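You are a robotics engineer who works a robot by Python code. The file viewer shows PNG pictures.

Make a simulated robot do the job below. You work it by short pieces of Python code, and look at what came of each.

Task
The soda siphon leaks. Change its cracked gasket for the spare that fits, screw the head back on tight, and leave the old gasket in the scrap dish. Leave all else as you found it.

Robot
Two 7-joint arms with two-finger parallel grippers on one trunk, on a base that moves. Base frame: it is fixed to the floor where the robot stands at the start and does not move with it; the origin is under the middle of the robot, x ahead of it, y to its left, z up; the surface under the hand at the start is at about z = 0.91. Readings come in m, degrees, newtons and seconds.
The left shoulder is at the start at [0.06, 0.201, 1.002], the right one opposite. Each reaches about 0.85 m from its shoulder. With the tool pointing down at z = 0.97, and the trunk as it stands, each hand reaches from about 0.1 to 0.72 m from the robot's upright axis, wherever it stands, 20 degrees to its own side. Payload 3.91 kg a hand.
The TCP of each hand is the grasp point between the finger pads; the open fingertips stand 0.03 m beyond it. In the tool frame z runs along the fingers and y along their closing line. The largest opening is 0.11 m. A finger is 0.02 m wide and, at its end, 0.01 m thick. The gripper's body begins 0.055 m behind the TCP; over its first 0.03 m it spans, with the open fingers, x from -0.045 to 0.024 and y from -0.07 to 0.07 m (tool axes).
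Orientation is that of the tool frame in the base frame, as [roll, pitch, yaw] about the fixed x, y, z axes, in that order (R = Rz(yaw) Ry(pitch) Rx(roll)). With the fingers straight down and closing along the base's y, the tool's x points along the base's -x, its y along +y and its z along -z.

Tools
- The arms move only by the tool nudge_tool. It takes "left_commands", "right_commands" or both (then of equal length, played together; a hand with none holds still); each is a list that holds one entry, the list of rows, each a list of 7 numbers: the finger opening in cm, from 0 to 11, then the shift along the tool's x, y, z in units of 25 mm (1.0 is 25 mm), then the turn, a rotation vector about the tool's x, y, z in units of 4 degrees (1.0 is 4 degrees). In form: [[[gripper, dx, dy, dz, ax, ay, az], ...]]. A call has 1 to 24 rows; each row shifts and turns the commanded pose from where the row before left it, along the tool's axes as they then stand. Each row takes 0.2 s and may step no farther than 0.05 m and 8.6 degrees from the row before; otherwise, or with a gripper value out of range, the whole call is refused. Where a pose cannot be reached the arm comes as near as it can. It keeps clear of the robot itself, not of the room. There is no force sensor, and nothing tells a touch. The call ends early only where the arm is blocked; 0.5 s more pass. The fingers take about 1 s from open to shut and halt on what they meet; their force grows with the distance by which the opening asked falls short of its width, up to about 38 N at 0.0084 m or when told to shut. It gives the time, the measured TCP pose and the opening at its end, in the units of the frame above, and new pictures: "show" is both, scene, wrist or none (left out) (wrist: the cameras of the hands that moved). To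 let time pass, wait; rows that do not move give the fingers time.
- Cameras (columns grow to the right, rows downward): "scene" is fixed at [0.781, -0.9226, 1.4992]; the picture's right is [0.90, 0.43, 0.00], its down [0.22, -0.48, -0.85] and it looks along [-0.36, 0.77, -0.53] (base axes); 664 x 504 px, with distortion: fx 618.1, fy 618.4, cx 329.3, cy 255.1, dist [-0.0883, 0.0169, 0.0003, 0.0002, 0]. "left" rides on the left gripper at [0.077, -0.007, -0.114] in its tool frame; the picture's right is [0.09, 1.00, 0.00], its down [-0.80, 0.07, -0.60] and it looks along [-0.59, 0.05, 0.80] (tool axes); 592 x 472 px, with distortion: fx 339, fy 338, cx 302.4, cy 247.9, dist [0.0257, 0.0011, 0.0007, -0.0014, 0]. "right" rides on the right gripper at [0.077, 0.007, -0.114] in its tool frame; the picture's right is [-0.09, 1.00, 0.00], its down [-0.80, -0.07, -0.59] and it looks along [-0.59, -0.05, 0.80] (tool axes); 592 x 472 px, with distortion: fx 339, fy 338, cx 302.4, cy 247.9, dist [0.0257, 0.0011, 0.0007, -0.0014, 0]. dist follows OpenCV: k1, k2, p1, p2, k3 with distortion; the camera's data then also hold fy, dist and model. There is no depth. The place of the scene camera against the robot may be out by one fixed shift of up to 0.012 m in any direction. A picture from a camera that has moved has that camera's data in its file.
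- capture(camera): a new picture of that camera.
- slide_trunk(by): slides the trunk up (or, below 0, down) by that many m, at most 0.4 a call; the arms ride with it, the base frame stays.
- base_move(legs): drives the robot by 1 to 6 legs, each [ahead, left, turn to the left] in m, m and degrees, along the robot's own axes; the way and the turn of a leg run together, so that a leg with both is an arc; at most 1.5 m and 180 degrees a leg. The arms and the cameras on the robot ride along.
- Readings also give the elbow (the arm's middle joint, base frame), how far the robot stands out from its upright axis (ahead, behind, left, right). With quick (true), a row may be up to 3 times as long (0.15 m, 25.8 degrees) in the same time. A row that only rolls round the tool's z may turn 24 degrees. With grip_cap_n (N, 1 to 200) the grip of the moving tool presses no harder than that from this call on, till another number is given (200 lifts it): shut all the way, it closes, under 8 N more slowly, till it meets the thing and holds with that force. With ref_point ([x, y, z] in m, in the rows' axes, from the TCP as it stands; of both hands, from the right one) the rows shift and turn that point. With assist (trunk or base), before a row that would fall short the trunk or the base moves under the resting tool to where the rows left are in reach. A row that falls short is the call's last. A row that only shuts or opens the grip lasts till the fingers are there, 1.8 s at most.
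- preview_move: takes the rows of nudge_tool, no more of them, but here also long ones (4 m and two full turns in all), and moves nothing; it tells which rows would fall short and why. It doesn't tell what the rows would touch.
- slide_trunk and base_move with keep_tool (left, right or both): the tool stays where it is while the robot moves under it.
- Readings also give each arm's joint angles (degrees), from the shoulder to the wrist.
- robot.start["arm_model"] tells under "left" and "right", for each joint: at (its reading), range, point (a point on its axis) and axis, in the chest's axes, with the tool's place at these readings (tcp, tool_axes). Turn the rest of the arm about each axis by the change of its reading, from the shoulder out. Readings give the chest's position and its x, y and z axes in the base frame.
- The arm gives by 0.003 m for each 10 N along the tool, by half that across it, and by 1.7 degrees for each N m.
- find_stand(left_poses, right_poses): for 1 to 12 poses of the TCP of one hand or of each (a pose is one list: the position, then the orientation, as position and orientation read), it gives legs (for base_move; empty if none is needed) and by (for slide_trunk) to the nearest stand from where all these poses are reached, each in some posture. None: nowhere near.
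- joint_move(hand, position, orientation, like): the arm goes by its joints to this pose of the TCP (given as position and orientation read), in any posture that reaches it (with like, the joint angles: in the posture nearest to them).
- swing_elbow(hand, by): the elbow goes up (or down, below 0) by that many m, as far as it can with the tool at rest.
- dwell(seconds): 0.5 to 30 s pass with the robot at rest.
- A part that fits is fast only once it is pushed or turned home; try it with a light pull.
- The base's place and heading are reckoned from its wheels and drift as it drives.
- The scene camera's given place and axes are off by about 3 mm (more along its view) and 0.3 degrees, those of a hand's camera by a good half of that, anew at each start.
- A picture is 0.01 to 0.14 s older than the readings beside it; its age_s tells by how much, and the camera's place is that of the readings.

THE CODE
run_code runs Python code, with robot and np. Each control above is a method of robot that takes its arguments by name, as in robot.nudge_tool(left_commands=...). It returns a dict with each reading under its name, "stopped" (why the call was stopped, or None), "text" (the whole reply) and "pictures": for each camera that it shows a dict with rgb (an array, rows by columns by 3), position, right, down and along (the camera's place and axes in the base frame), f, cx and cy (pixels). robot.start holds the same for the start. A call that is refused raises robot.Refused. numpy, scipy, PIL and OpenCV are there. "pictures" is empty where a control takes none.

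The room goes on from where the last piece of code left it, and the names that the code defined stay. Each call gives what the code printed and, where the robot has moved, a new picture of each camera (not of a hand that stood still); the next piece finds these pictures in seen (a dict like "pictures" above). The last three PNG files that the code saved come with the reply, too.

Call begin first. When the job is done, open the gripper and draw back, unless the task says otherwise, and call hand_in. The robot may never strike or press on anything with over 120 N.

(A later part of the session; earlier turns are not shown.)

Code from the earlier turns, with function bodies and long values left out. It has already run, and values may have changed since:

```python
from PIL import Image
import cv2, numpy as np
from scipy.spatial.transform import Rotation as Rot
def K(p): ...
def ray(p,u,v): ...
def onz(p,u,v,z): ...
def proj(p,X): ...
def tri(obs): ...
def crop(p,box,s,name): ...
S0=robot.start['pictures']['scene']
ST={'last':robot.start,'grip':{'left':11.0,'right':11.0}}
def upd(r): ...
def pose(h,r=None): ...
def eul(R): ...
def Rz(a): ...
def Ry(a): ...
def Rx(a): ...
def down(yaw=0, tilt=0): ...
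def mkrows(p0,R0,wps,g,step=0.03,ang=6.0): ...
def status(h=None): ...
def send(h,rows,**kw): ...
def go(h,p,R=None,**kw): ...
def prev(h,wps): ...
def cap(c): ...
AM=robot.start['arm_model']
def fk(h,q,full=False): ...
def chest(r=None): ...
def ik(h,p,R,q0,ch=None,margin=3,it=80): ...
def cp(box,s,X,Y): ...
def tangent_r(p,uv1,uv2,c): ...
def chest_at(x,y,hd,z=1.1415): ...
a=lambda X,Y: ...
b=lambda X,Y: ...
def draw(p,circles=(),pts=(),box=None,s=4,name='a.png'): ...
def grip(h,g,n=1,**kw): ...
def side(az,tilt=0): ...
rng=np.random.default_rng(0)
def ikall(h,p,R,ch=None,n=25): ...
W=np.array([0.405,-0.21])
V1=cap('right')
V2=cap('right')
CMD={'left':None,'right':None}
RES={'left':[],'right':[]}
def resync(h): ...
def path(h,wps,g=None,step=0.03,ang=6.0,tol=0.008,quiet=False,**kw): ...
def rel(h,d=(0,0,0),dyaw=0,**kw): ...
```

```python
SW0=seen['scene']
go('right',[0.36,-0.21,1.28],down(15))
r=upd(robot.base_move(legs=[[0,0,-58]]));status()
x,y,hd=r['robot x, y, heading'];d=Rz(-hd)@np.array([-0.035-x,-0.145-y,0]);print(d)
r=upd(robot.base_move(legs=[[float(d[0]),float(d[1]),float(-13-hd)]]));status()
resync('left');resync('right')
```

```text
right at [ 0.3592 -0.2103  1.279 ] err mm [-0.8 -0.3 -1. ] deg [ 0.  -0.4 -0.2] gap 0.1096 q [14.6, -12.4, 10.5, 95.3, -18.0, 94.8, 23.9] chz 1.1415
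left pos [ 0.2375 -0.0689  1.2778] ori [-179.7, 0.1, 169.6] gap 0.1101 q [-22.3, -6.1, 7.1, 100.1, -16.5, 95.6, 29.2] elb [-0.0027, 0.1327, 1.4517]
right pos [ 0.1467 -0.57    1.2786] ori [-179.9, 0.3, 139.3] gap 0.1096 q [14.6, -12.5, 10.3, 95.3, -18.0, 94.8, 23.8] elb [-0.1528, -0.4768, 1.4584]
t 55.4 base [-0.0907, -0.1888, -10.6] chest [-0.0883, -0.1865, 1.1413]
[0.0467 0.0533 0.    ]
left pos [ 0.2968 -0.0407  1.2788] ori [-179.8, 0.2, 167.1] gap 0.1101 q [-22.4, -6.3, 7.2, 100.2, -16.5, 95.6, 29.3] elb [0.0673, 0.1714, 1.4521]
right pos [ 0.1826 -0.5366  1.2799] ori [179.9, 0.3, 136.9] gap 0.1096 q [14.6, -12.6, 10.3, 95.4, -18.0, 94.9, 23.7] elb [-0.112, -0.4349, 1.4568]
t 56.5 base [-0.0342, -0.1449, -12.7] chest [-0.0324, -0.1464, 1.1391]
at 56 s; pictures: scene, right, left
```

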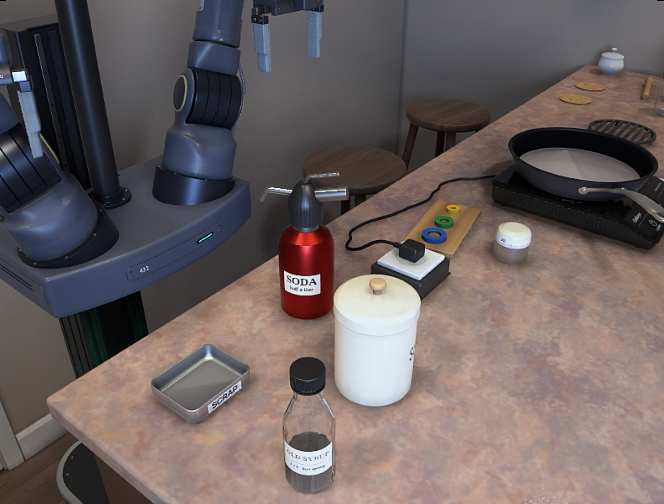

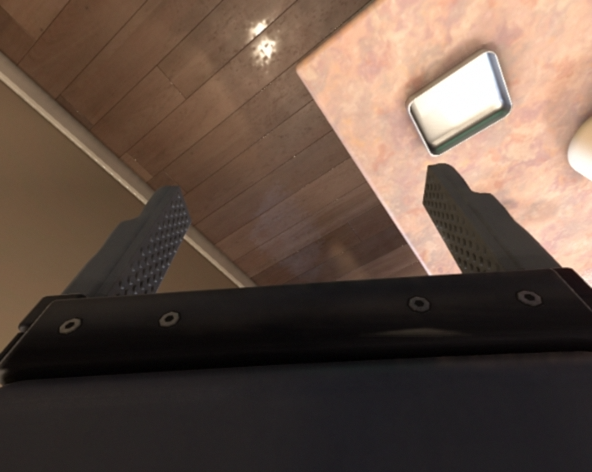

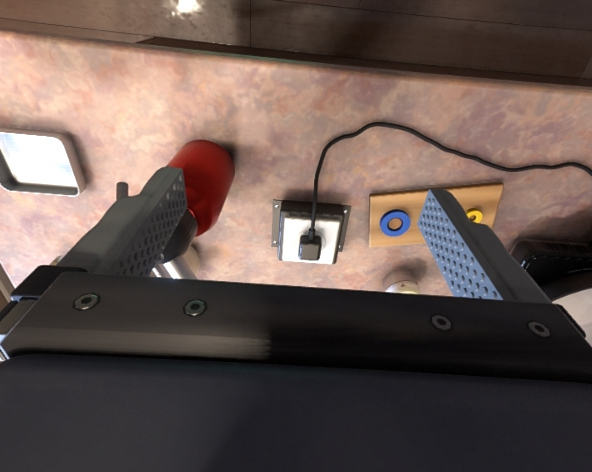

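```python
print('hotplate',onz(S0,492,197,0.91),onz(S0,508,150,1.02),onz(S0,660,248,0.91))
LV=[]
def shot(h):
    r=robot.capture(camera=h);p=dict(r['pictures'][h]);p['tp'],p['tR']=pose(h);return p
for p,yaw,tilt in (([0.42,0.05,1.18],-13,0),([0.51,0.12,1.10],-13,0),([0.52,0.13,1.02],-13,0),([0.52,0.12,1.05],35,0),([0.52,0.13,1.07],-60,0),([0.50,0.10,1.08],-110,0),([0.42,0.08,1.10],0,20)):
    go('left',p,down(yaw,tilt),ang=8);LV.append(shot('left'))
Image.fromarray(np.vstack([np.hstack([v['rgb'][:300] for v in LV[i:i+2]]) for i in (0,3,5)])).save('a.png')
crop(LV[2],(130,60,470,290),4,'b.png')
```

```text
hotplate [0.5915 0.3017 0.91  ] [0.6092 0.3051 1.02  ] [0.9311 0.2277 0.91  ]
left at [0.4205 0.0477 1.1788] err mm [ 0.5 -2.3 -1.2] deg [-0.3 -0.   0.2] gap 0.1101 q [-7.8, 5.9, -8.3, 98.5, -19.5, 76.1, 4.4] chz 1.1392
left at [0.5111 0.1198 1.0976] err mm [ 1.1 -0.2 -2.4] deg [-0.4  0.2  0.2] gap 0.1101 q [5.6, 22.7, -13.3, 86.1, -14.9, 66.3, -12.1] chz 1.1414
left at [0.5217 0.1279 1.0189] err mm [ 1.7 -2.1 -1.1] deg [-0.4  0.2  0.2] gap 0.1101 q [10.1, 30.5, -13.7, 88.8, -13.9, 54.8, -14.0] chz 1.1414
left at [0.5201 0.12   1.0492] err mm [ 0.1  0.  -0.8] deg [-0.1  0.4 -0. ] gap 0.1101 q [0.3, 29.1, -24.3, 87.4, -8.3, 58.9, 30.7] chz 1.1414
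left at [0.5211 0.1313 1.0701] err mm [1.1 1.3 0.1] deg [ 0.   0.1 -0.3] gap 0.1101 q [14.2, 25.8, -4.9, 85.5, -18.9, 63.7, -58.1] chz 1.1414
left at [0.5024 0.102  1.078 ] err mm [ 2.4  2.  -2. ] deg [ 0.   0.3 -0. ] gap 0.1101 q [17.3, 22.8, 4.8, 90.5, -23.8, 64.4, -100.1] chz 1.1414
left at [0.4202 0.08   1.0989] err mm [ 0.2  0.  -1.1] deg [-0.2  0.2  0.3] gap 0.1101 q [6.1, -0.5, -3.6, 121.3, -31.8, 39.0, 21.6] chz 1.1404
at 71 s; pictures: scene, left, a.png, b.png
```

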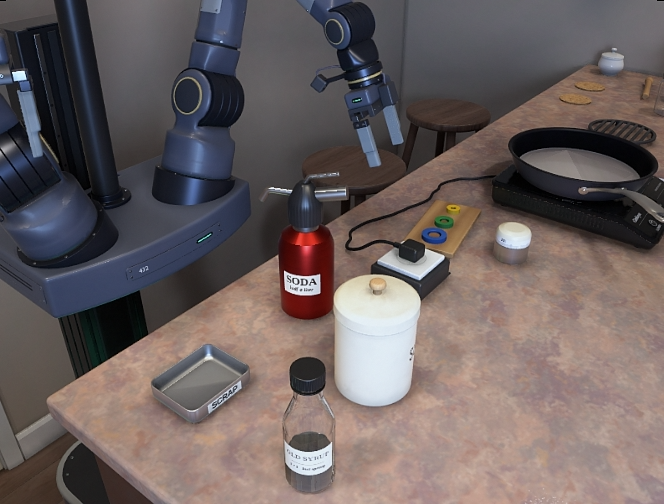

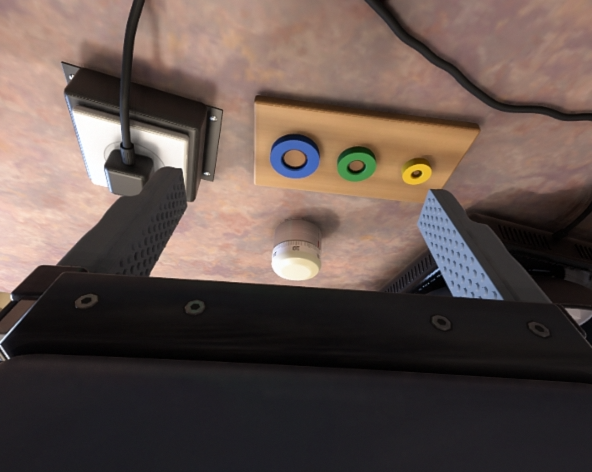

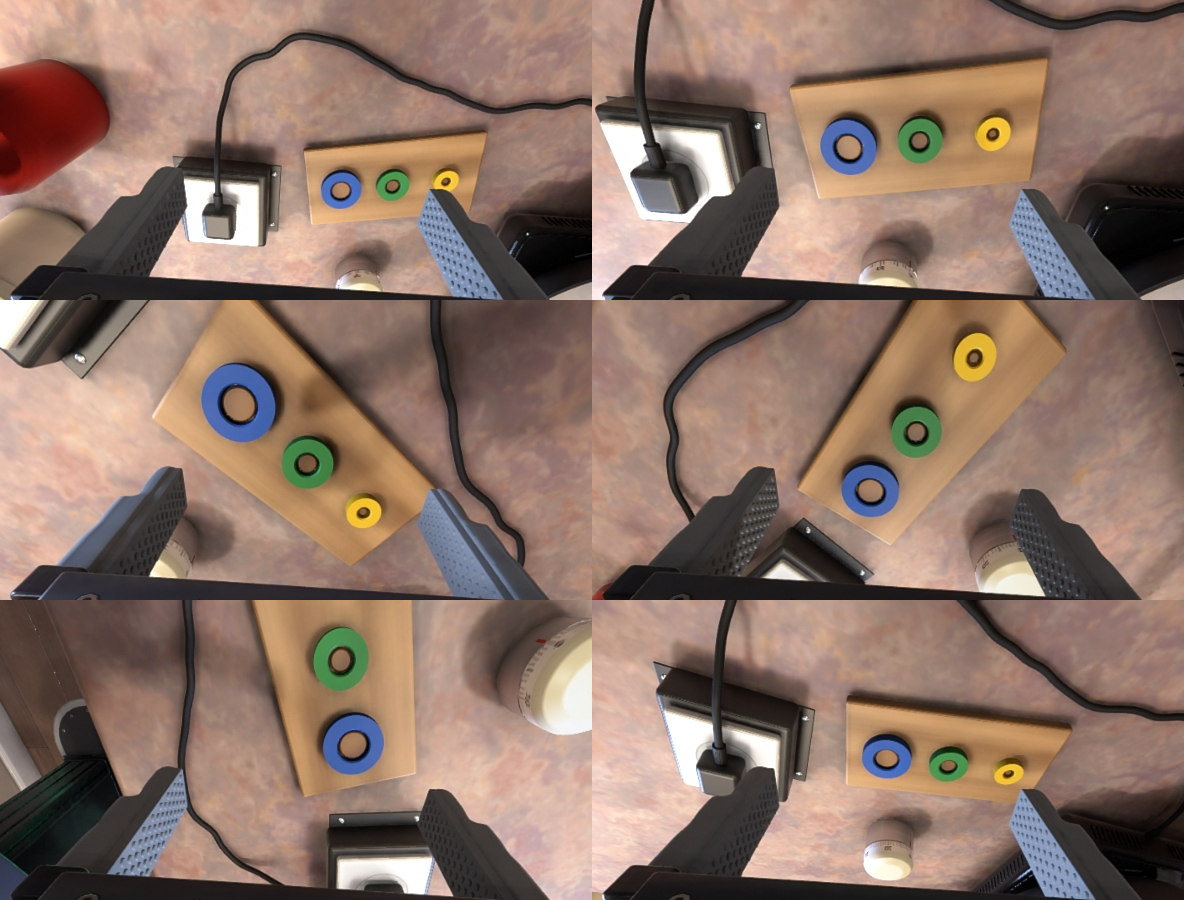

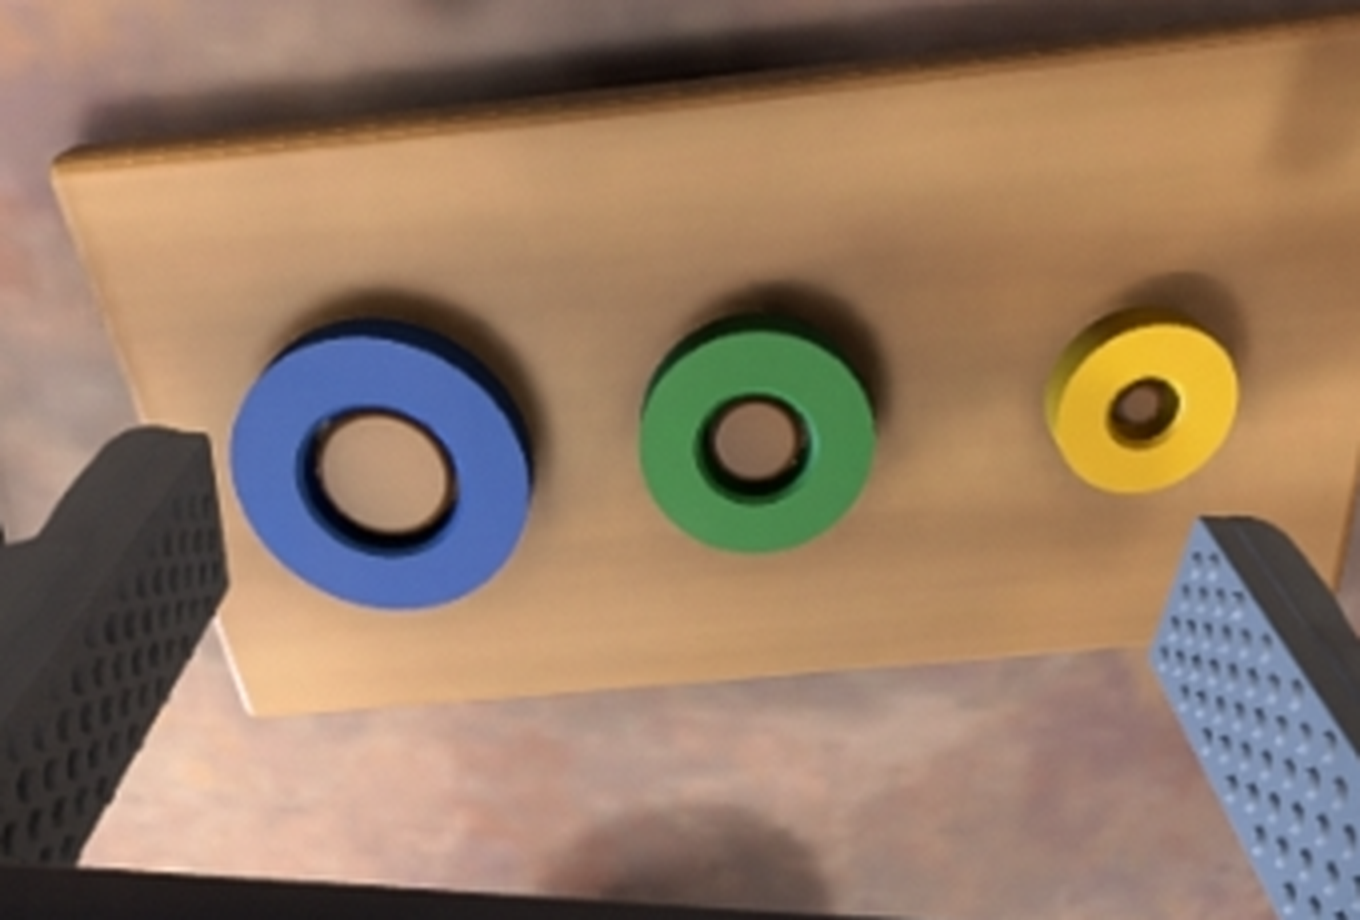

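```python
go('left',[0.36,0.12,1.2],down(0))
RV=[]
q=ST['last']['right_joint angles']
for p,yaw,tilt in (([0.33,-0.36,1.25],-13,0),([0.36,-0.26,1.22],30,0),([0.39,-0.28,1.22],80,0),([0.36,-0.30,1.22],-30,10),([0.38,-0.22,1.22],-80,0),([0.42,-0.20,1.21],-130,0),([0.41,-0.215,1.21],-165,0)):
    q,e,el=ik('right',p,down(yaw,tilt),q);print(np.round(q),e)
```

```text
left at [0.3615 0.1232 1.1973] err mm [ 1.5  3.2 -2.7] deg [-0.3 -0.2  0.1] gap 0.1101 q [6.1, -7.5, -4.2, 104.5, -20.4, 79.6, 5.9] chz 1.1404
[ -1.  15.  32.  88. -25.  91.  36.] 3.08088436614484e-06
[ -9.  29.  41.  84. -32.  90.  11.] 1.812412662591537e-05
[ -3.  35.  49.  79. -39.  94. -40.] 0.0001153904083350393
[-13.  20.  30.  92. -34.  81.  66.] 1.8474402238942197e-05
[-25.  33.  23.  77. -26.  88. 118.] 2.738992875333837e-06
[-33.  39.  12.  68. -22.  88. 164.] 6.514845427615364e-06
[-69.  47. -58.  72.  20.  86. 169.] 9.428304287856133e-06
at 73 s; pictures: scene, left
```

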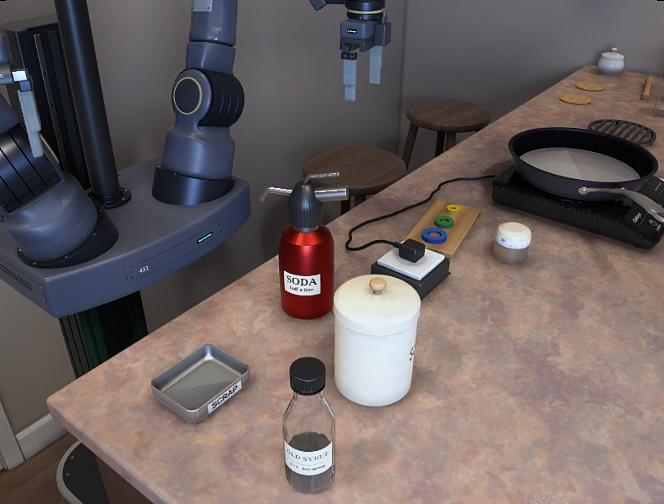

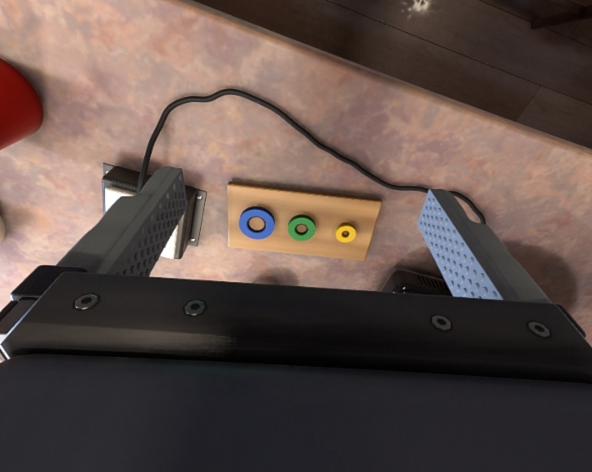

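```python
LV.append(shot('left'))
for p,yaw,tilt in (([0.33,-0.36,1.25],-13,0),([0.36,-0.26,1.22],30,0),([0.39,-0.25,1.22],80,0),([0.42,-0.22,1.21],150,0),([0.34,-0.26,1.22],-20,10),([0.40,-0.20,1.22],-75,0),([0.42,-0.21,1.21],-115,0)):
    if yaw==-20: go('right',[0.38,-0.25,1.22],down(60),ang=8)
    go('right',p,down(yaw,tilt),ang=8);RV.append(shot('right'))
Image.fromarray(np.vstack([np.hstack([v['rgb'][:300] for v in RV[i:i+2]]) for i in (1,3,5)])).save('a.png')
```

```text
right at [ 0.3319 -0.3588  1.2495] err mm [ 1.9  1.2 -0.5] deg [-0.2  0.1 -0.2] gap 0.1096 q [-4.3, 14.8, 28.9, 87.4, -23.9, 91.2, 35.4] chz 1.1404
right at [ 0.3612 -0.2588  1.2177] err mm [ 1.2  1.2 -2.3] deg [-0.3 -0.2  0.1] gap 0.1096 q [-12.3, 28.4, 36.3, 84.4, -30.1, 88.6, 9.4] chz 1.1392
right at [ 0.3912 -0.2505  1.218 ] err mm [ 1.2 -0.5 -2. ] deg [ 0.   0.1 -0.3] gap 0.1096 q [-8.8, 36.5, 45.4, 77.4, -37.3, 93.1, -37.2] chz 1.1392
right at [ 0.4228 -0.219   1.2085] err mm [ 2.8  1.  -1.5] deg [-0.3  0.1  0.3] gap 0.1096 q [-8.9, 48.8, 57.2, 69.1, -49.3, 99.5, -101.8] chz 1.1392
right at [ 0.3822 -0.2501  1.2187] err mm [ 2.2 -0.1 -1.3] deg [-0.2  0.2 -0.2] gap 0.1096 q [-10.9, 34.1, 41.5, 79.0, -34.4, 91.7, -18.2] chz 1.139
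right at [ 0.3421 -0.2597  1.2181] err mm [ 2.1  0.3 -1.9] deg [ 0.3 -0.  -0.1] gap 0.1096 q [-19.9, 19.9, 27.9, 94.1, -31.3, 79.1, 61.5] chz 1.1394
right at [ 0.4039 -0.1989  1.2191] err mm [ 3.9  1.1 -0.9] deg [-0.3  0.2 -0.1] gap 0.1096 q [-30.3, 37.3, 18.4, 70.5, -24.7, 89.5, 112.5] chz 1.1408
right at [ 0.4223 -0.2101  1.2085] err mm [ 2.3 -0.1 -1.5] deg [-0.1  0.5 -0.1] gap 0.1096 q [-32.8, 38.7, 10.5, 68.4, -21.2, 87.8, 147.5] chz 1.1412
at 91 s; pictures: scene, right, a.png
```

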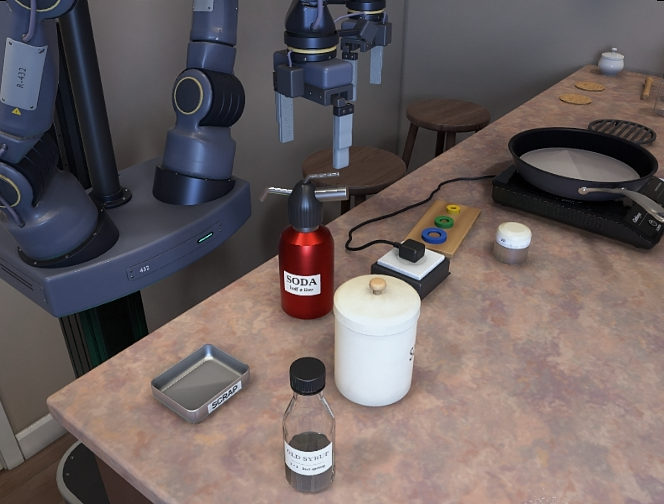

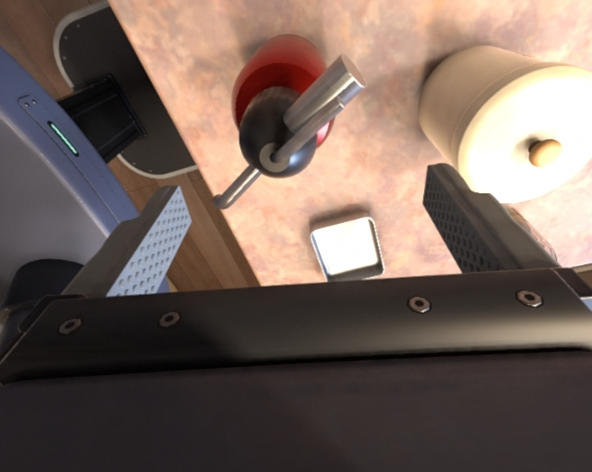

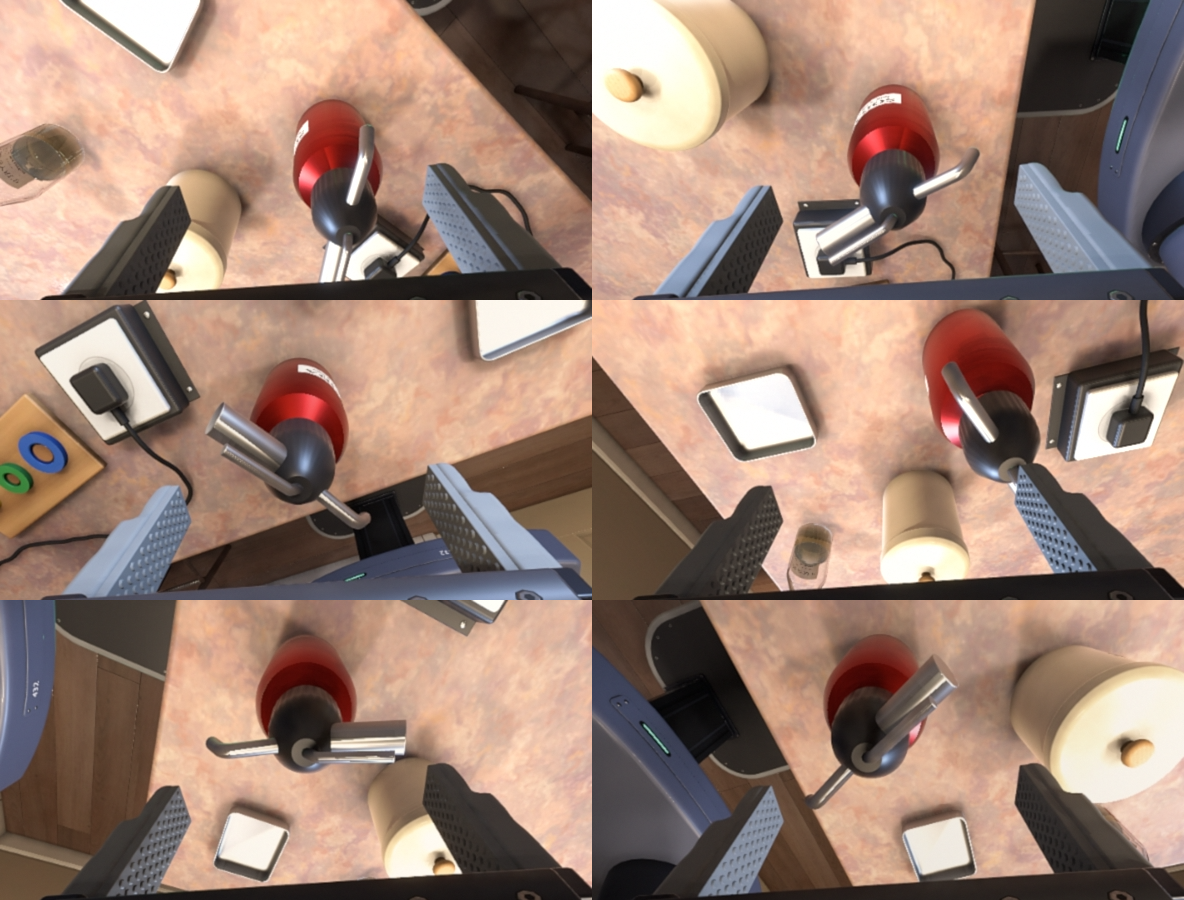

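```python
from scipy.optimize import least_squares
SS=dict(cap('scene'))
X0,Y0,RESO=0.2,-0.65,0.001;NX,NY=650,1050
gx,gy=np.meshgrid(X0+RESO*np.arange(NX),Y0+RESO*np.arange(NY))
def fproj(pos,A,p,X):
    C=(X-pos)@A;x=C[:,0]/C[:,2];y=C[:,1]/C[:,2];r2=x*x+y*y;k1,k2,p1,p2,_=p['dist'];f=1+k1*r2+k2*r2*r2
    return np.c_[p['f']*(x*f+2*p1*x*y+p2*(r2+2*x*x))+p['cx'],p['fy']*(y*f+p1*(r2+2*y*y)+2*p2*x*y)+p['cy']],C[:,2],r2
def axes(p): return np.c_[p['right'],p['down'],p['along']]
def gripmask():
    m=np.ones((472,592),np.uint8)
    cv2.fillPoly(m,[np.array([(0,262),(55,262),(115,190),(160,160),(195,162),(195,225),(165,268),(440,268),(415,215),(420,158),(455,158),(500,190),(560,262),(592,262),(592,472),(0,472)])],0);return m
GM=gripmask()
def rect(p,z=0.91,wrist=True):
    uv,dz,r2=fproj(np.array(p['position']),axes(p),p,np.c_[gx.ravel(),gy.ravel(),np.full(gx.size,z)])
    uv[(dz<=0.01)|(r2>2)]=-10
    mx=uv[:,0].reshape(gx.shape).astype(np.float32);my=uv[:,1].reshape(gx.shape).astype(np.float32)
    im=cv2.remap(p['rgb'],mx,my,cv2.INTER_CUBIC)
    m=cv2.remap(GM if wrist else np.ones(p['rgb'].shape[:2],np.uint8),mx,my,cv2.INTER_NEAREST)
    n=gx*0.9744-gy*0.2248;t=gx*0.2248+gy*0.9744
    m=m*(n>0.30)*(t>-0.48)
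    g=np.log(im.astype(np.float32)+5);g=g[...,1]
    g=cv2.GaussianBlur(g,(0,0),1.2)-cv2.GaussianBlur(g,(0,0),5)
    bad=cv2.dilate((np.abs(g)>0.10).astype(np.uint8),np.ones((9,9),np.uint8))
    return im,g,(m*(1-bad)).astype(np.uint8)
def match(a,b,z=0.91,H=18,S=16,stride=24):
    out=[]
    ma=cv2.erode(a[2],np.ones((2*H+1,2*H+1),np.uint8),borderValue=0);mb=cv2.erode(b[2],np.ones((2*H+1,2*H+1),np.uint8),borderValue=0)
    for j in range(H+S,NY-H-S,stride):
        for i in range(H+S,NX-H-S,stride):
            if not(ma[j,i] and mb[j,i]): continue
            c=cv2.matchTemplate(b[1][j-H-S:j+H+S+1,i-H-S:i+H+S+1],a[1][j-H:j+H+1,i-H:i+H+1],cv2.TM_CCOEFF_NORMED)
            v,u=np.unravel_index(c.argmax(),c.shape)
            if c[v,u]<0.7 or min(u,v)==0 or max(u,v)==2*S: continue
            du=0.5*(c[v,u-1]-c[v,u+1])/(c[v,u-1]-2*c[v,u]+c[v,u+1]);dv=0.5*(c[v-1,u]-c[v+1,u])/(c[v-1,u]-2*c[v,u]+c[v+1,u])
            out.append([X0+i*RESO,Y0+j*RESO,X0+(i+u-S+du)*RESO,Y0+(j+v-S+dv)*RESO])
    return np.array(out).reshape(-1,4)
VIEWS=[('left',v) for v in LV]+[('right',v) for v in RV]+[('scene',SS)]
RC=[rect(v,wrist=k!='scene') for k,v in VIEWS]
M={}
for i in range(len(VIEWS)):
    for j in range(i+1,len(VIEWS)):
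        m=match(RC[i],RC[j])
        if len(m)>=3: M[i,j]=m
for k,m in M.items():
    if k[1]==15 or k[1]==k[0]+1: print(k,len(m),np.round(np.median(m[:,2:]-m[:,:2],0)*1000,1))
print(sum(len(m) for m in M.values()))
```

```text
(0, 1) 15 [-1.   0.7]
(1, 2) 7 [ 1.2 -0.5]
(2, 3) 3 [-2.6 -1.6]
(3, 15) 4 [ -0.4 -13.3]
(4, 5) 3 [ 0.8 -1.3]
(5, 6) 3 [-2.6  1.6]
(6, 7) 5 [-0.9  0.3]
(6, 15) 21 [ -1.2 -13.3]
(8, 9) 45 [ 2.3 -2.6]
(8, 15) 33 [ 6.2 -9.3]
(9, 10) 17 [ 0.9 -2.9]
(9, 15) 18 [ 3.9 -8.1]
(10, 11) 6 [ 5.4 -0.3]
(10, 15) 18 [ 0.4 -6.6]
(11, 12) 8 [-7.   5.3]
(11, 15) 19 [-0.9 -5.5]
(12, 13) 24 [3.  3.1]
(12, 15) 26 [  4.4 -10.8]
(13, 14) 11 [ 3.9 -2.5]
(13, 15) 18 [ -2.  -14.7]
(14, 15) 12 [ -1.3 -11.4]
705
at 91 s; pictures: none, as the robot has not moved
```

```python
OBS=[]
for (i,j),m in M.items():
    z=np.full((len(m),1),0.91)
    ui=fproj(np.array(VIEWS[i][1]['position']),axes(VIEWS[i][1]),VIEWS[i][1],np.c_[m[:,:2],z])[0]
    uj=fproj(np.array(VIEWS[j][1]['position']),axes(VIEWS[j][1]),VIEWS[j][1],np.c_[m[:,2:],z])[0]
    nrm=lambda p,u:np.c_[cv2.undistortPoints(u[:,None].astype(float),K(p),np.array(p['dist'],float))[:,0],np.ones(len(u))]
    OBS.append((i,j,nrm(VIEWS[i][1],ui),nrm(VIEWS[j][1],uj)))
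NV=len(VIEWS)
def campose(x,i):
    k,p=VIEWS[i];A=axes(p);o=np.array(p['position'])
    c={'left':x[0:6],'right':x[6:12],'scene':x[12:18]}[k]
    o=o+A@c[:3]/1000;A=A@Rot.from_rotvec(np.radians(c[3:])).as_matrix()
    if k!='scene':
        e=x[21+6*i:27+6*i];o=o+e[:3]/1000;A=Rot.from_rotvec(np.radians(e[3:])).as_matrix()@A
    return o,A
def hit(o,A,n,x):
    d=n@A.T;nn=np.array([-np.radians(x[19]),-np.radians(x[20]),1]);P0=np.array([0.45,-0.1,0.91+x[18]/1000])
    return o+d*(((P0-o)@nn)/(d@nn))[:,None]
sig=np.r_[[2,2,3.5,.25,.25,.25]*2,[15,15,15,1.2,1.2,1.2],[10,.1,.1],[0.7,0.7,0.7,.1,.1,.1]*(NV-1)]
def resid(x):
    P=[campose(x,i) for i in range(NV)]
    r=np.concatenate([((hit(*P[i],a,x)-hit(*P[j],b,x))[:,:2]*1000/0.6).ravel() for i,j,a,b in OBS])
    r=np.sign(r)*np.sqrt(2*np.log1p(r*r/2))
    return np.r_[r,x/sig]
sol=least_squares(resid,np.zeros(len(sig)),x_scale=sig);x=sol.x;CAL=x.copy()
sd=np.sqrt(np.diag(np.linalg.inv(sol.jac.T@sol.jac)))
print('rms',np.sqrt(np.mean(sol.fun[:-len(sig)]**2)))
for n,s in (('left',slice(0,6)),('right',slice(6,12)),('scene',slice(12,18)),('table',slice(18,21))): print(n,np.round(x[s],2),np.round(sd[s],2))
print(np.round(x[21:].reshape(-1,6),2))
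```

```text
rms 0.4045076957887582
left [-1.82  0.34  1.5   0.01 -0.01 -0.18] [0.62 1.05 1.18 0.09 0.09 0.08]
right [ 0.32  1.41  2.32 -0.28 -0.13 -0.02] [0.4  0.95 1.22 0.06 0.07 0.08]
scene [ 2.83 -5.19 -2.58  0.15  0.03 -0.05] [1.51 1.71 1.77 0.06 0.08 0.07]
table [1.75 0.01 0.03] [1.49 0.05 0.05]
[[-0.37  0.18  0.26  0.03 -0.    0.  ]
 [ 0.39 -0.39 -0.34 -0.04 -0.02 -0.03]
 [-0.24 -0.3   0.2  -0.02  0.01 -0.01]
 [ 0.18 -0.11 -0.16  0.03 -0.01 -0.02]
 [ 0.07  0.26 -0.02 -0.02  0.05  0.1 ]
 [-0.08  0.13  0.75 -0.02 -0.   -0.02]
 [-0.09  0.31 -0.05  0.07 -0.09  0.05]
 [ 0.49  0.14 -0.7  -0.05  0.14 -0.01]
 [ 0.47  0.19  0.07 -0.01 -0.03  0.11]
 [-0.49 -0.02 -0.05 -0.01  0.06 -0.25]
 [ 0.17 -0.31  0.51 -0.04 -0.07  0.14]
 [-0.22  0.01  0.2   0.02  0.04 -0.09]
 [ 0.1   0.01 -0.77  0.07 -0.02  0.01]
 [ 0.08 -0.17  0.28 -0.05 -0.03  0.03]
 [-0.48  0.05 -0.21  0.03  0.06  0.05]]
at 91 s; pictures: none, as the robot has not moved
```

```python
def corr(k,p,i=None):
    p=dict(p)
    if i is None:
        A=axes(p);o=np.array(p['position']);c={'left':CAL[0:6],'right':CAL[6:12],'scene':CAL[12:18]}[k]
        o=o+A@c[:3]/1000;A=A@Rot.from_rotvec(np.radians(c[3:])).as_matrix()
    else: o,A=campose(CAL,i)
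    p['position']=o;p['right'],p['down'],p['along']=A.T;return p
LC=[corr('left',v,i) for i,v in enumerate(LV)];RCv=[corr('right',v,i+8) for i,v in enumerate(RV)];SC_=corr('scene',SS)
def look(h):
    p=corr(h,robot.capture(camera=h)['pictures'][h])
    if h!='scene': p['tp'],p['tR']=pose(h)
    return p
from scipy.ndimage import map_coordinates
def circ(c,r,th): return np.array(c)+r*np.c_[np.cos(th),np.sin(th),0*th]
def edgepts(p,c,r,th,w=0.002,chan=None,sign=0):
    # strongest colour edge along radial lines in the plane of the circle
    im=cv2.GaussianBlur(p['rgb'].astype(np.float32),(0,0),0.7);rs=np.linspace(r-w,r+w,41);out=[]
    for t in th:
        uv=proj(p,np.array(c)+rs[:,None]*np.array([np.cos(t),np.sin(t),0]))
        prof=np.stack([map_coordinates(im[...,k],[uv[:,1],uv[:,0]],order=3,mode='nearest') for k in range(3)],1) if chan is None else map_coordinates(im@np.array(chan,np.float32),[uv[:,1],uv[:,0]],order=3,mode='nearest')[:,None]
        g=np.gradient(prof,axis=0);g=np.linalg.norm(g,axis=1) if sign==0 else sign*g[:,0]
        k=g.argmax()
        if 0<k<40: out.append(uv[k])
    return np.array(out).reshape(-1,2)
def rays(p,uv):
    n=np.c_[cv2.undistortPoints(np.array(uv,float)[:,None],K(p),np.array(p['dist'],float))[:,0],np.ones(len(uv))];return n@axes(p).T
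def onplane(p,uv,z):
    d=rays(p,uv);o=np.array(p['position']);return o+d*((z-o[2])/d[:,2])[:,None]
def visible(p,c): 
    u,v=proj(p,c)[0];return 20<u<570 and 20<v<450 and cv2.erode(GM,np.ones((25,25),np.uint8))[int(v),int(u)]
GK={}
for name,c,ro,ri in (('blue',[0.53,0.08,0.922],0.0205,0.011),('green',[0.53,0.14,0.922],0.016,0.0075),('yellow',[0.53,0.195,0.922],0.012,0.0045)):
    uv={'blue':((225,177),(238,102)),'green':((319,170),(308,162)),'yellow':((416,162),(363,213))}[name]
    c=tri([(LC[2],*uv[0]),(LC[3],*uv[1])])[0]
    for it in range(3):
        D=[]
        for p in LC:
            if not visible(p,c): continue
            a0=np.arctan2(*(c[:2]-p['position'][:2])[::-1])
            th=a0+np.radians(np.arange(-75,76,6))
            D.append((p,edgepts(p,c,ro,th,0.003 if it==0 else 0.0015),0));D.append((p,edgepts(p,c,ri,th+np.pi,0.003 if it==0 else 0.0015),1))
        f=lambda x:np.concatenate([np.linalg.norm(onplane(p,u,x[2])[:,:2]-x[:2],axis=1)-x[3+k] for p,u,k in D if len(u)])*1000
        s=least_squares(f,[*c,ro,ri],loss='soft_l1',f_scale=0.3,x_scale=1e-3);c=s.x[:3];ro,ri=s.x[3:]
    GK[name]=(c,ro,ri);print(name,c,'OD',round(2000*ro,1),'ID',round(2000*ri,1),'rms',np.sqrt(np.mean(s.fun**2)).round(2),len(D)//2)
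draw(LC[2],[(c,r) for c,ro,ri in GK.values() for r in(ro,ri)]+[(c-[0,0,0.006],ro) for c,ro,ri in GK.values()],[],(170,120,460,230),5,'a.png')
print('board corner',tri([(LC[2],193,238),(LC[3],153,115),(LC[4],207,189),(LC[5],415,173)][::3]))
print('top',tri([(RCv[5],303,150),(RCv[6],272,157),(RCv[3],302,181),(RCv[2],302,218)]))
```

```text
blue [0.5326 0.0746 0.9294] OD 28.3 ID 20.2 rms 0.28 8
green [0.5345 0.1348 0.9305] OD 37.8 ID 13.4 rms 0.5 8
yellow [0.5366 0.1949 0.9299] OD 28.3 ID 10.0 rms 0.43 4
board corner (array([0.58  , 0.0343, 0.9211]), [0.0004, 0.0004])
top (array([ 0.4052, -0.2037,  1.1258]), [0.0011, 0.0012, 0.0041, 0.0031])
at 91 s; pictures: a.png
```

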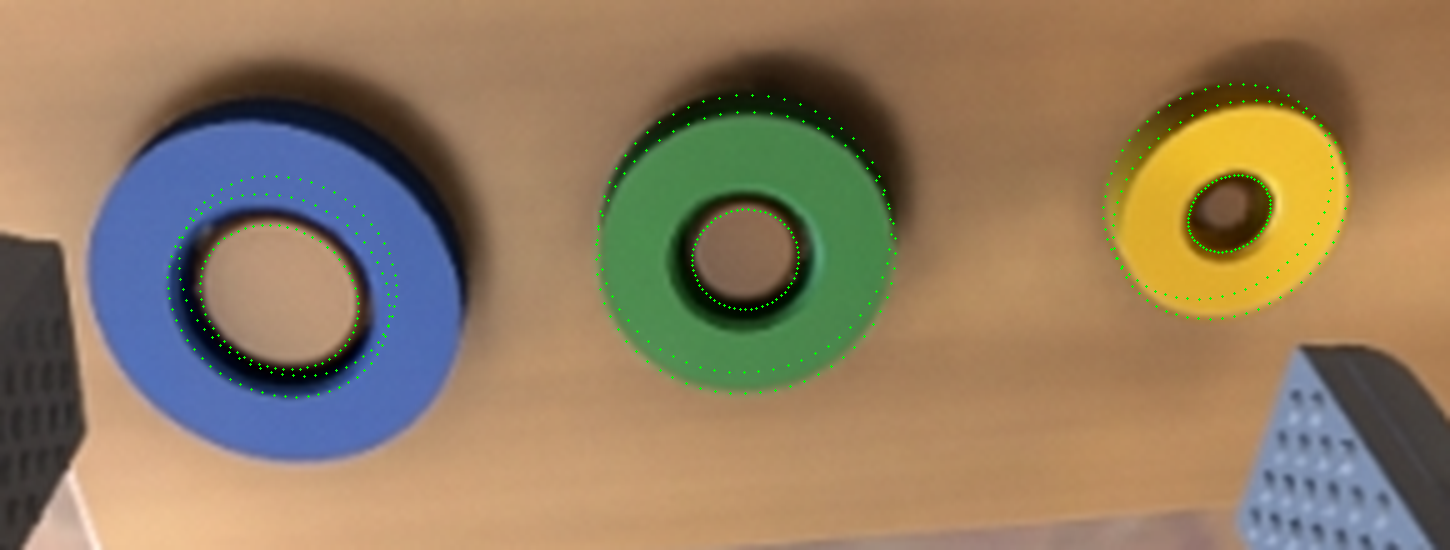

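```python
c=GK['blue'][0].copy();ro,ri=0.0235,0.011
for it in range(3):
    D=[]
    for p in LC:
        if not visible(p,c): continue
        a0=np.arctan2(*(c[:2]-p['position'][:2])[::-1]);th=a0+np.radians(np.arange(-75,76,6))
        D.append((p,edgepts(p,c,ro,th,0.002),0));D.append((p,edgepts(p,c,ri,th+np.pi,0.002),1))
    s=least_squares(f,[*c,ro,ri],loss='soft_l1',f_scale=0.3,x_scale=1e-3);c=s.x[:3];ro,ri=s.x[3:]
GK['blue']=(c,ro,ri);print('blue',c,2000*ro,2000*ri)
def cylfit(views,c,r,z0,z1,w=0.005,chan=(1,-1.6,0),sign=-1,it=2):
    c=np.array(c[:2],float)
    for _ in range(it):
        D=[]
        for p in views:
            o=np.array(p['position']);d=c-o[:2];L=np.linalg.norm(d);d/=L;n=np.array([-d[1],d[0]])
            im=cv2.GaussianBlur(p['rgb'].astype(np.float32),(0,0),0.6);im=(im@np.array(chan,np.float32))/(im.sum(2)+30)
            for sg in(-1,1):
                u=-d*r/L+sg*n*np.sqrt(1-(r/L)**2)
                for z in np.linspace(z0,z1,8):
                    rs=np.linspace(r-w,r+w,41);P=np.c_[c+rs[:,None]*u,np.full(41,z)];uv=proj(p,P)
                    if uv.min()<2 or uv[:,0].max()>p['rgb'].shape[1]-3 or uv[:,1].max()>p['rgb'].shape[0]-3: continue
                    if p['rgb'].shape[0]==472 and not GM[int(uv[20,1]),int(uv[20,0])]: continue
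                    g=sign*np.gradient(map_coordinates(im,[uv[:,1],uv[:,0]],order=3));k=g.argmax()
                    if 0<k<40:
                        dd=rays(p,uv[k:k+1])[0][:2];dd/=np.linalg.norm(dd);nn=np.array([-dd[1],dd[0]])*sg;D.append((nn,nn@o[:2]))
        N=np.array([a for a,b in D]);B=np.array([b for a,b in D])
        s=least_squares(lambda x:(B-N@x[:2]-x[2])*1000,[*c,r],loss='cauchy',f_scale=0.4,x_scale=1e-3);c=s.x[:2];r=s.x[2]
    return c,r,np.median(np.abs(s.fun)),len(B)
print(cylfit(RCv,[0.405,-0.204],0.043,0.94,1.0))
print(cylfit(RCv+[SC_,LC[0]],[0.405,-0.204],0.043,0.94,1.0))
BC=cylfit(RCv,[0.405,-0.204],0.043,0.94,1.0)[0]
print('lever',tri([(RCv[5],393,157),(RCv[6],341,104),(RCv[3],222,151)]),'spout',tri([(RCv[5],211,142),(RCv[2],384,153),(RCv[1],367,130)]))
for i,n in ((5,'a.png'),(3,'b.png')): draw(RCv[i],[([*BC,z],r) for z,r in ((0.912,0.043),(1.03,0.0385),(1.09,0.0265),(1.1245,0.009))],[],(190,20,420,240),5,n)
```

```text
blue [0.5326 0.0747 0.9302] 48.25533122406908 20.726043326089474
(array([ 0.4061, -0.2027]), np.float64(0.04176828119070984), np.float64(0.374131252505322), 104)
(array([ 0.406 , -0.2028]), np.float64(0.041862726975476335), np.float64(0.4093147134702421), 129)
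lever (array([ 0.4538, -0.1901,  1.1488]), [0.0008, 0.0009, 0.0006]) spout (array([ 0.3415, -0.2199,  1.0972]), [0.0006, 0.0013, 0.001])
at 91 s; pictures: a.png, b.png
```

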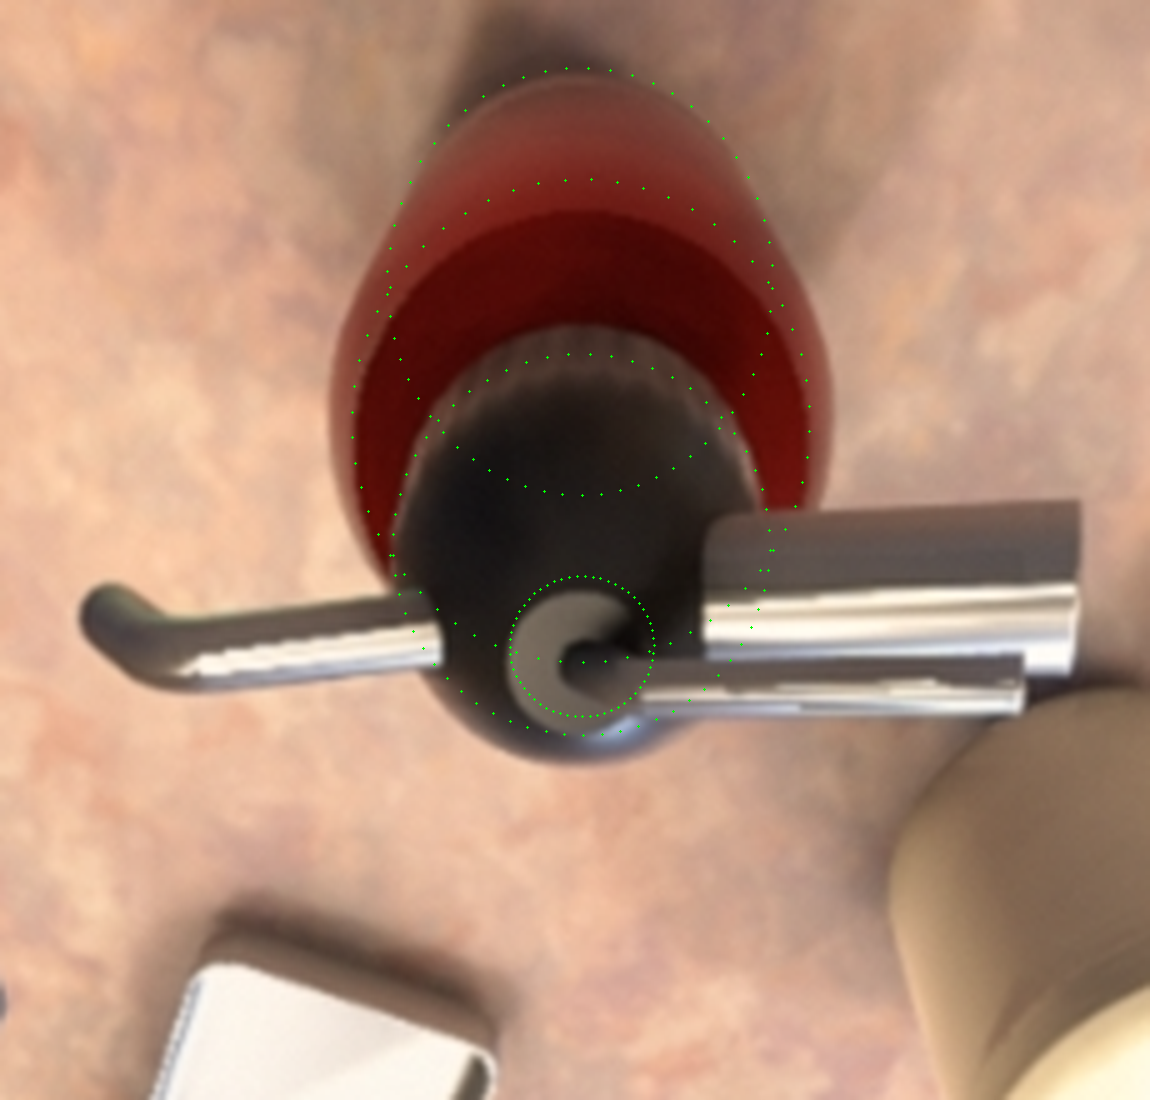

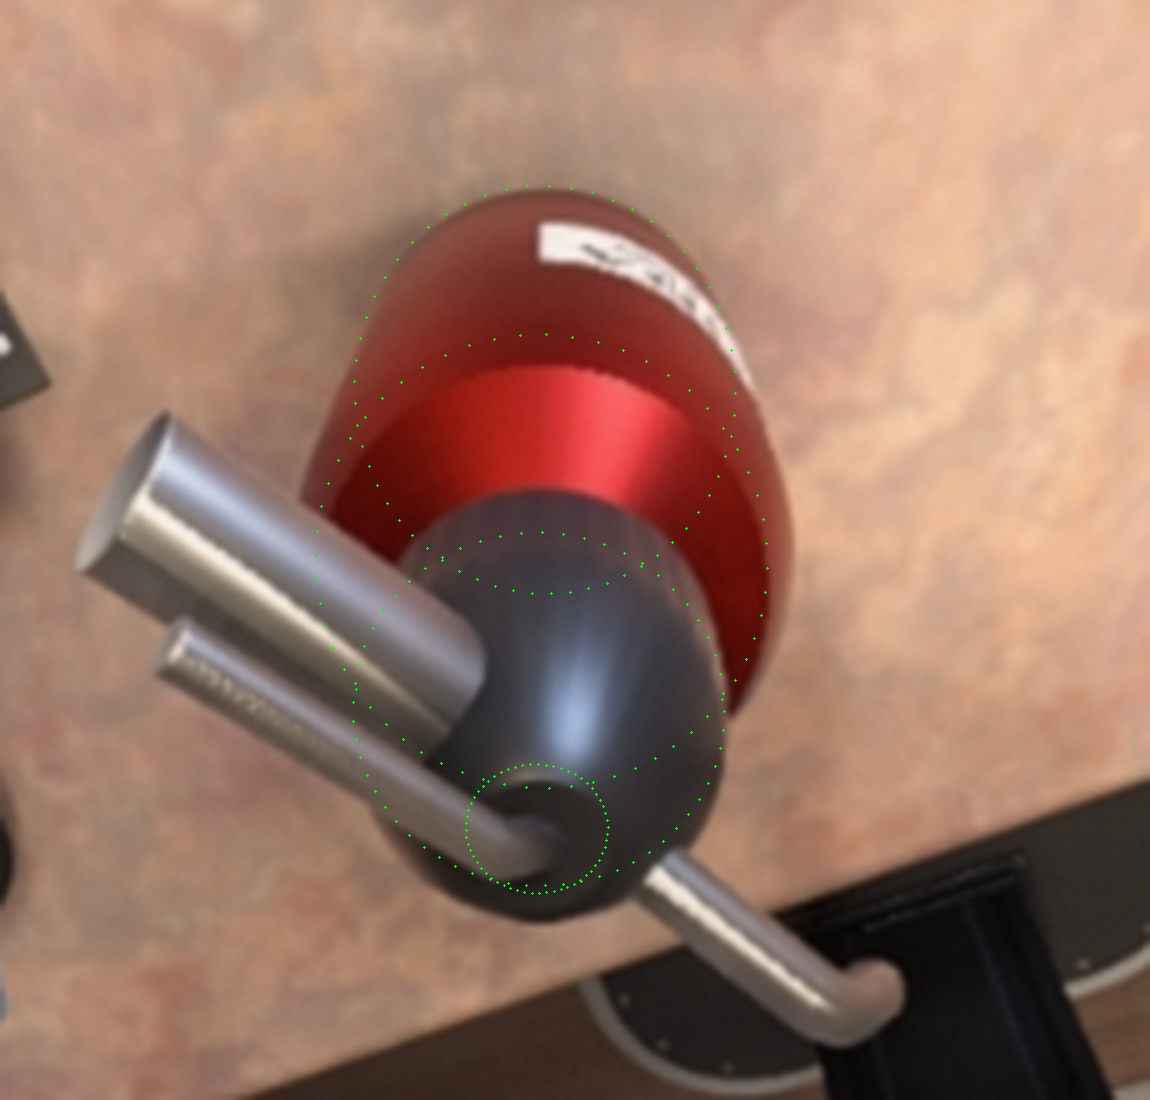

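```python
print(np.mean(RES['right'],0),np.mean(RES['left'],0))
def recal(h,n=8):
    # fold the mean reading-minus-command offset into the tracked command
    e=np.mean(RES[h][-n:],0);p,R=CMD[h]
    CMD[h]=(p+e[:3]/1000,Rot.from_rotvec(np.radians(e[3:])).as_matrix()@R);RES[h]=[];print('recal',h,e)
recal('right');recal('left')
go('right',[*BC,1.21],down(15),ang=8)
def sim(h,wps,verbose=True):
    p0,R0=CMD[h];q=np.array(ST['last'][h+'_joint angles'])
    for p1,R1 in wps:
        p1=np.array(p1);rv=Rot.from_matrix(R0.T@R1).as_rotvec();me=0
        for s in np.linspace(0,1,13)[1:]:
            q,e,el=ik(h,p0+(p1-p0)*s,R0@Rot.from_rotvec(rv*s).as_matrix(),q);me=max(me,e)
        print(np.round(p1,3),np.round(q),round(me,4),'elbow',el);p0,R0=p1,R1
AZ=-72;uz=side(AZ)[:,2];B3=np.array([*BC,1.0])
WL=[([0.37,0.06,1.16],side(AZ,60)),([0.365,-0.03,1.10],side(AZ,25)),(B3-0.12*uz+[0,0,0.03],side(AZ,0)),(B3-0.10*uz,side(AZ,0)),(B3,side(AZ,0))]
sim('left',WL);prev('left',WL);
```

```text
[ 2.2     0.5125 -1.4875 -0.1181  0.1497 -0.0812] [ 1.075   0.2375 -1.4    -0.1948  0.1546  0.0914]
recal right [ 2.2     0.5125 -1.4875 -0.1181  0.1497 -0.0812]
recal left [ 1.075   0.2375 -1.4    -0.1948  0.1546  0.0914]
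right at [ 0.4075 -0.2019  1.2093] err mm [ 1.4  0.8 -0.7] deg [0.  0.3 0.3] gap 0.1096 q [-19.4, 41.0, 36.8, 71.7, -35.0, 91.7, 28.6] chz 1.1413
[0.37 0.06 1.16] [ 15.  -8.  -7. 115.  11.  62.  92.] 0.0 elbow [0.0513 0.1525 1.4596]
[ 0.365 -0.03   1.1  ] [ 17.   8. -16. 133.  65.  58.  36.] 0.0 elbow [0.1427 0.1557 1.4513]
[ 0.369 -0.089  1.03 ] [ 27.  44.  -9. 132.  88.  79.  -6.] 0.0 elbow [0.316  0.1733 1.3345]
[ 0.375 -0.108  1.   ] [ 26.  51.  -7. 129.  92.  78. -10.] 0.0 elbow [0.3434 0.1653 1.3004]
[ 0.406 -0.203  1.   ] [ 15.  57.   3. 123. 109.  71. -12.] 0.0002 elbow [0.3692 0.1085 1.2883]
every row is in reach
at 94 s; pictures: scene, right
```

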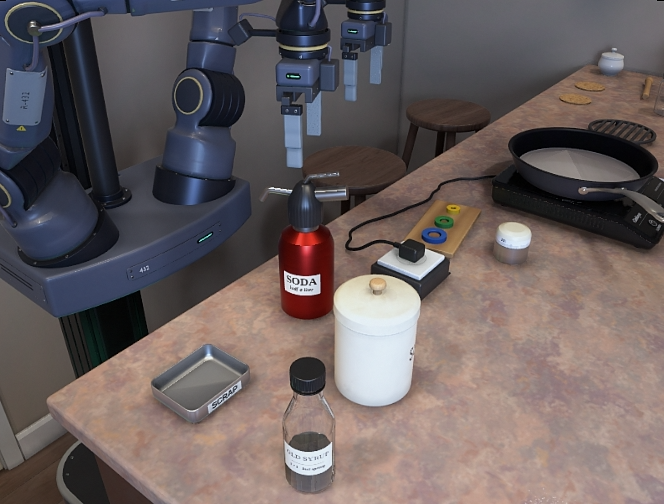

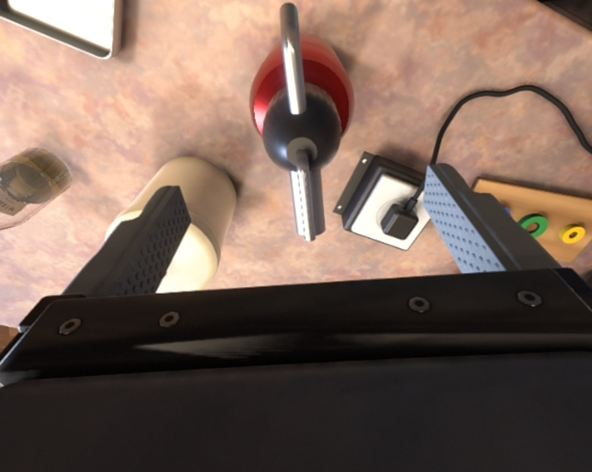

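```python
for w in WL[:3]: path('left',[w],ang=6)
```

```text
left at [0.3698 0.0598 1.1602] err mm [-0.2 -0.2  0.2] deg [ 0.2  0.1 -0.3] gap 0.1101 q [14.8, -8.2, -6.9, 114.6, 11.3, 62.3, 91.8] chz 1.1413
left at [ 0.3637 -0.0283  1.0998] err mm [-1.3  1.7 -0.2] deg [-0.   0.  -0.2] gap 0.1101 q [17.3, 7.2, -16.9, 132.6, 64.2, 58.6, 35.8] chz 1.1413
left at [ 0.3696 -0.0865  1.0298] err mm [ 0.6  2.1 -0.2] deg [ 0.1 -0.2  0.1] gap 0.1101 q [27.6, 43.1, -8.9, 131.8, 87.7, 79.1, -5.6] chz 1.1413
at 103 s; pictures: scene, left
```

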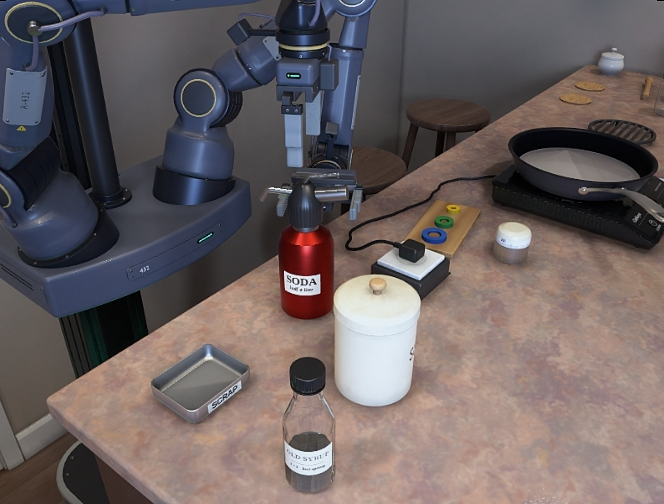

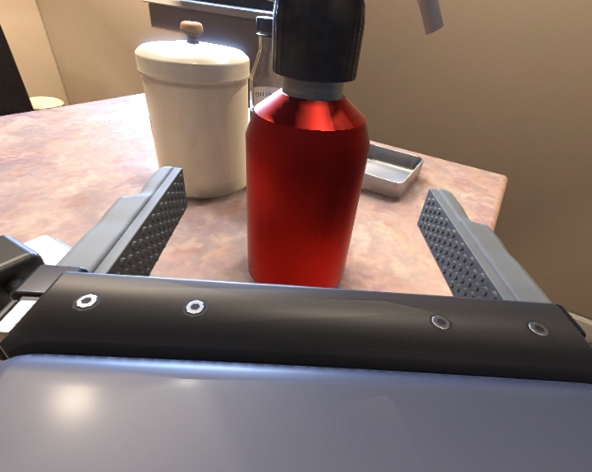

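```python
LS=look('left')
draw(LS,[([*BC,z],r) for z,r in ((0.912,0.0425),(1.02,0.0425),(1.04,0.037),(1.055,0.02),(1.065,0.0265),(1.095,0.0265))],[],(220,0,400,180),6,'a.png')
print(cylfit([LS,SC_],BC,0.042,0.94,1.0))
```

```text
(array([ 0.4073, -0.204 ]), np.float64(0.042350990041611435), np.float64(0.041445914747674506), 32)
at 103 s; pictures: a.png
```

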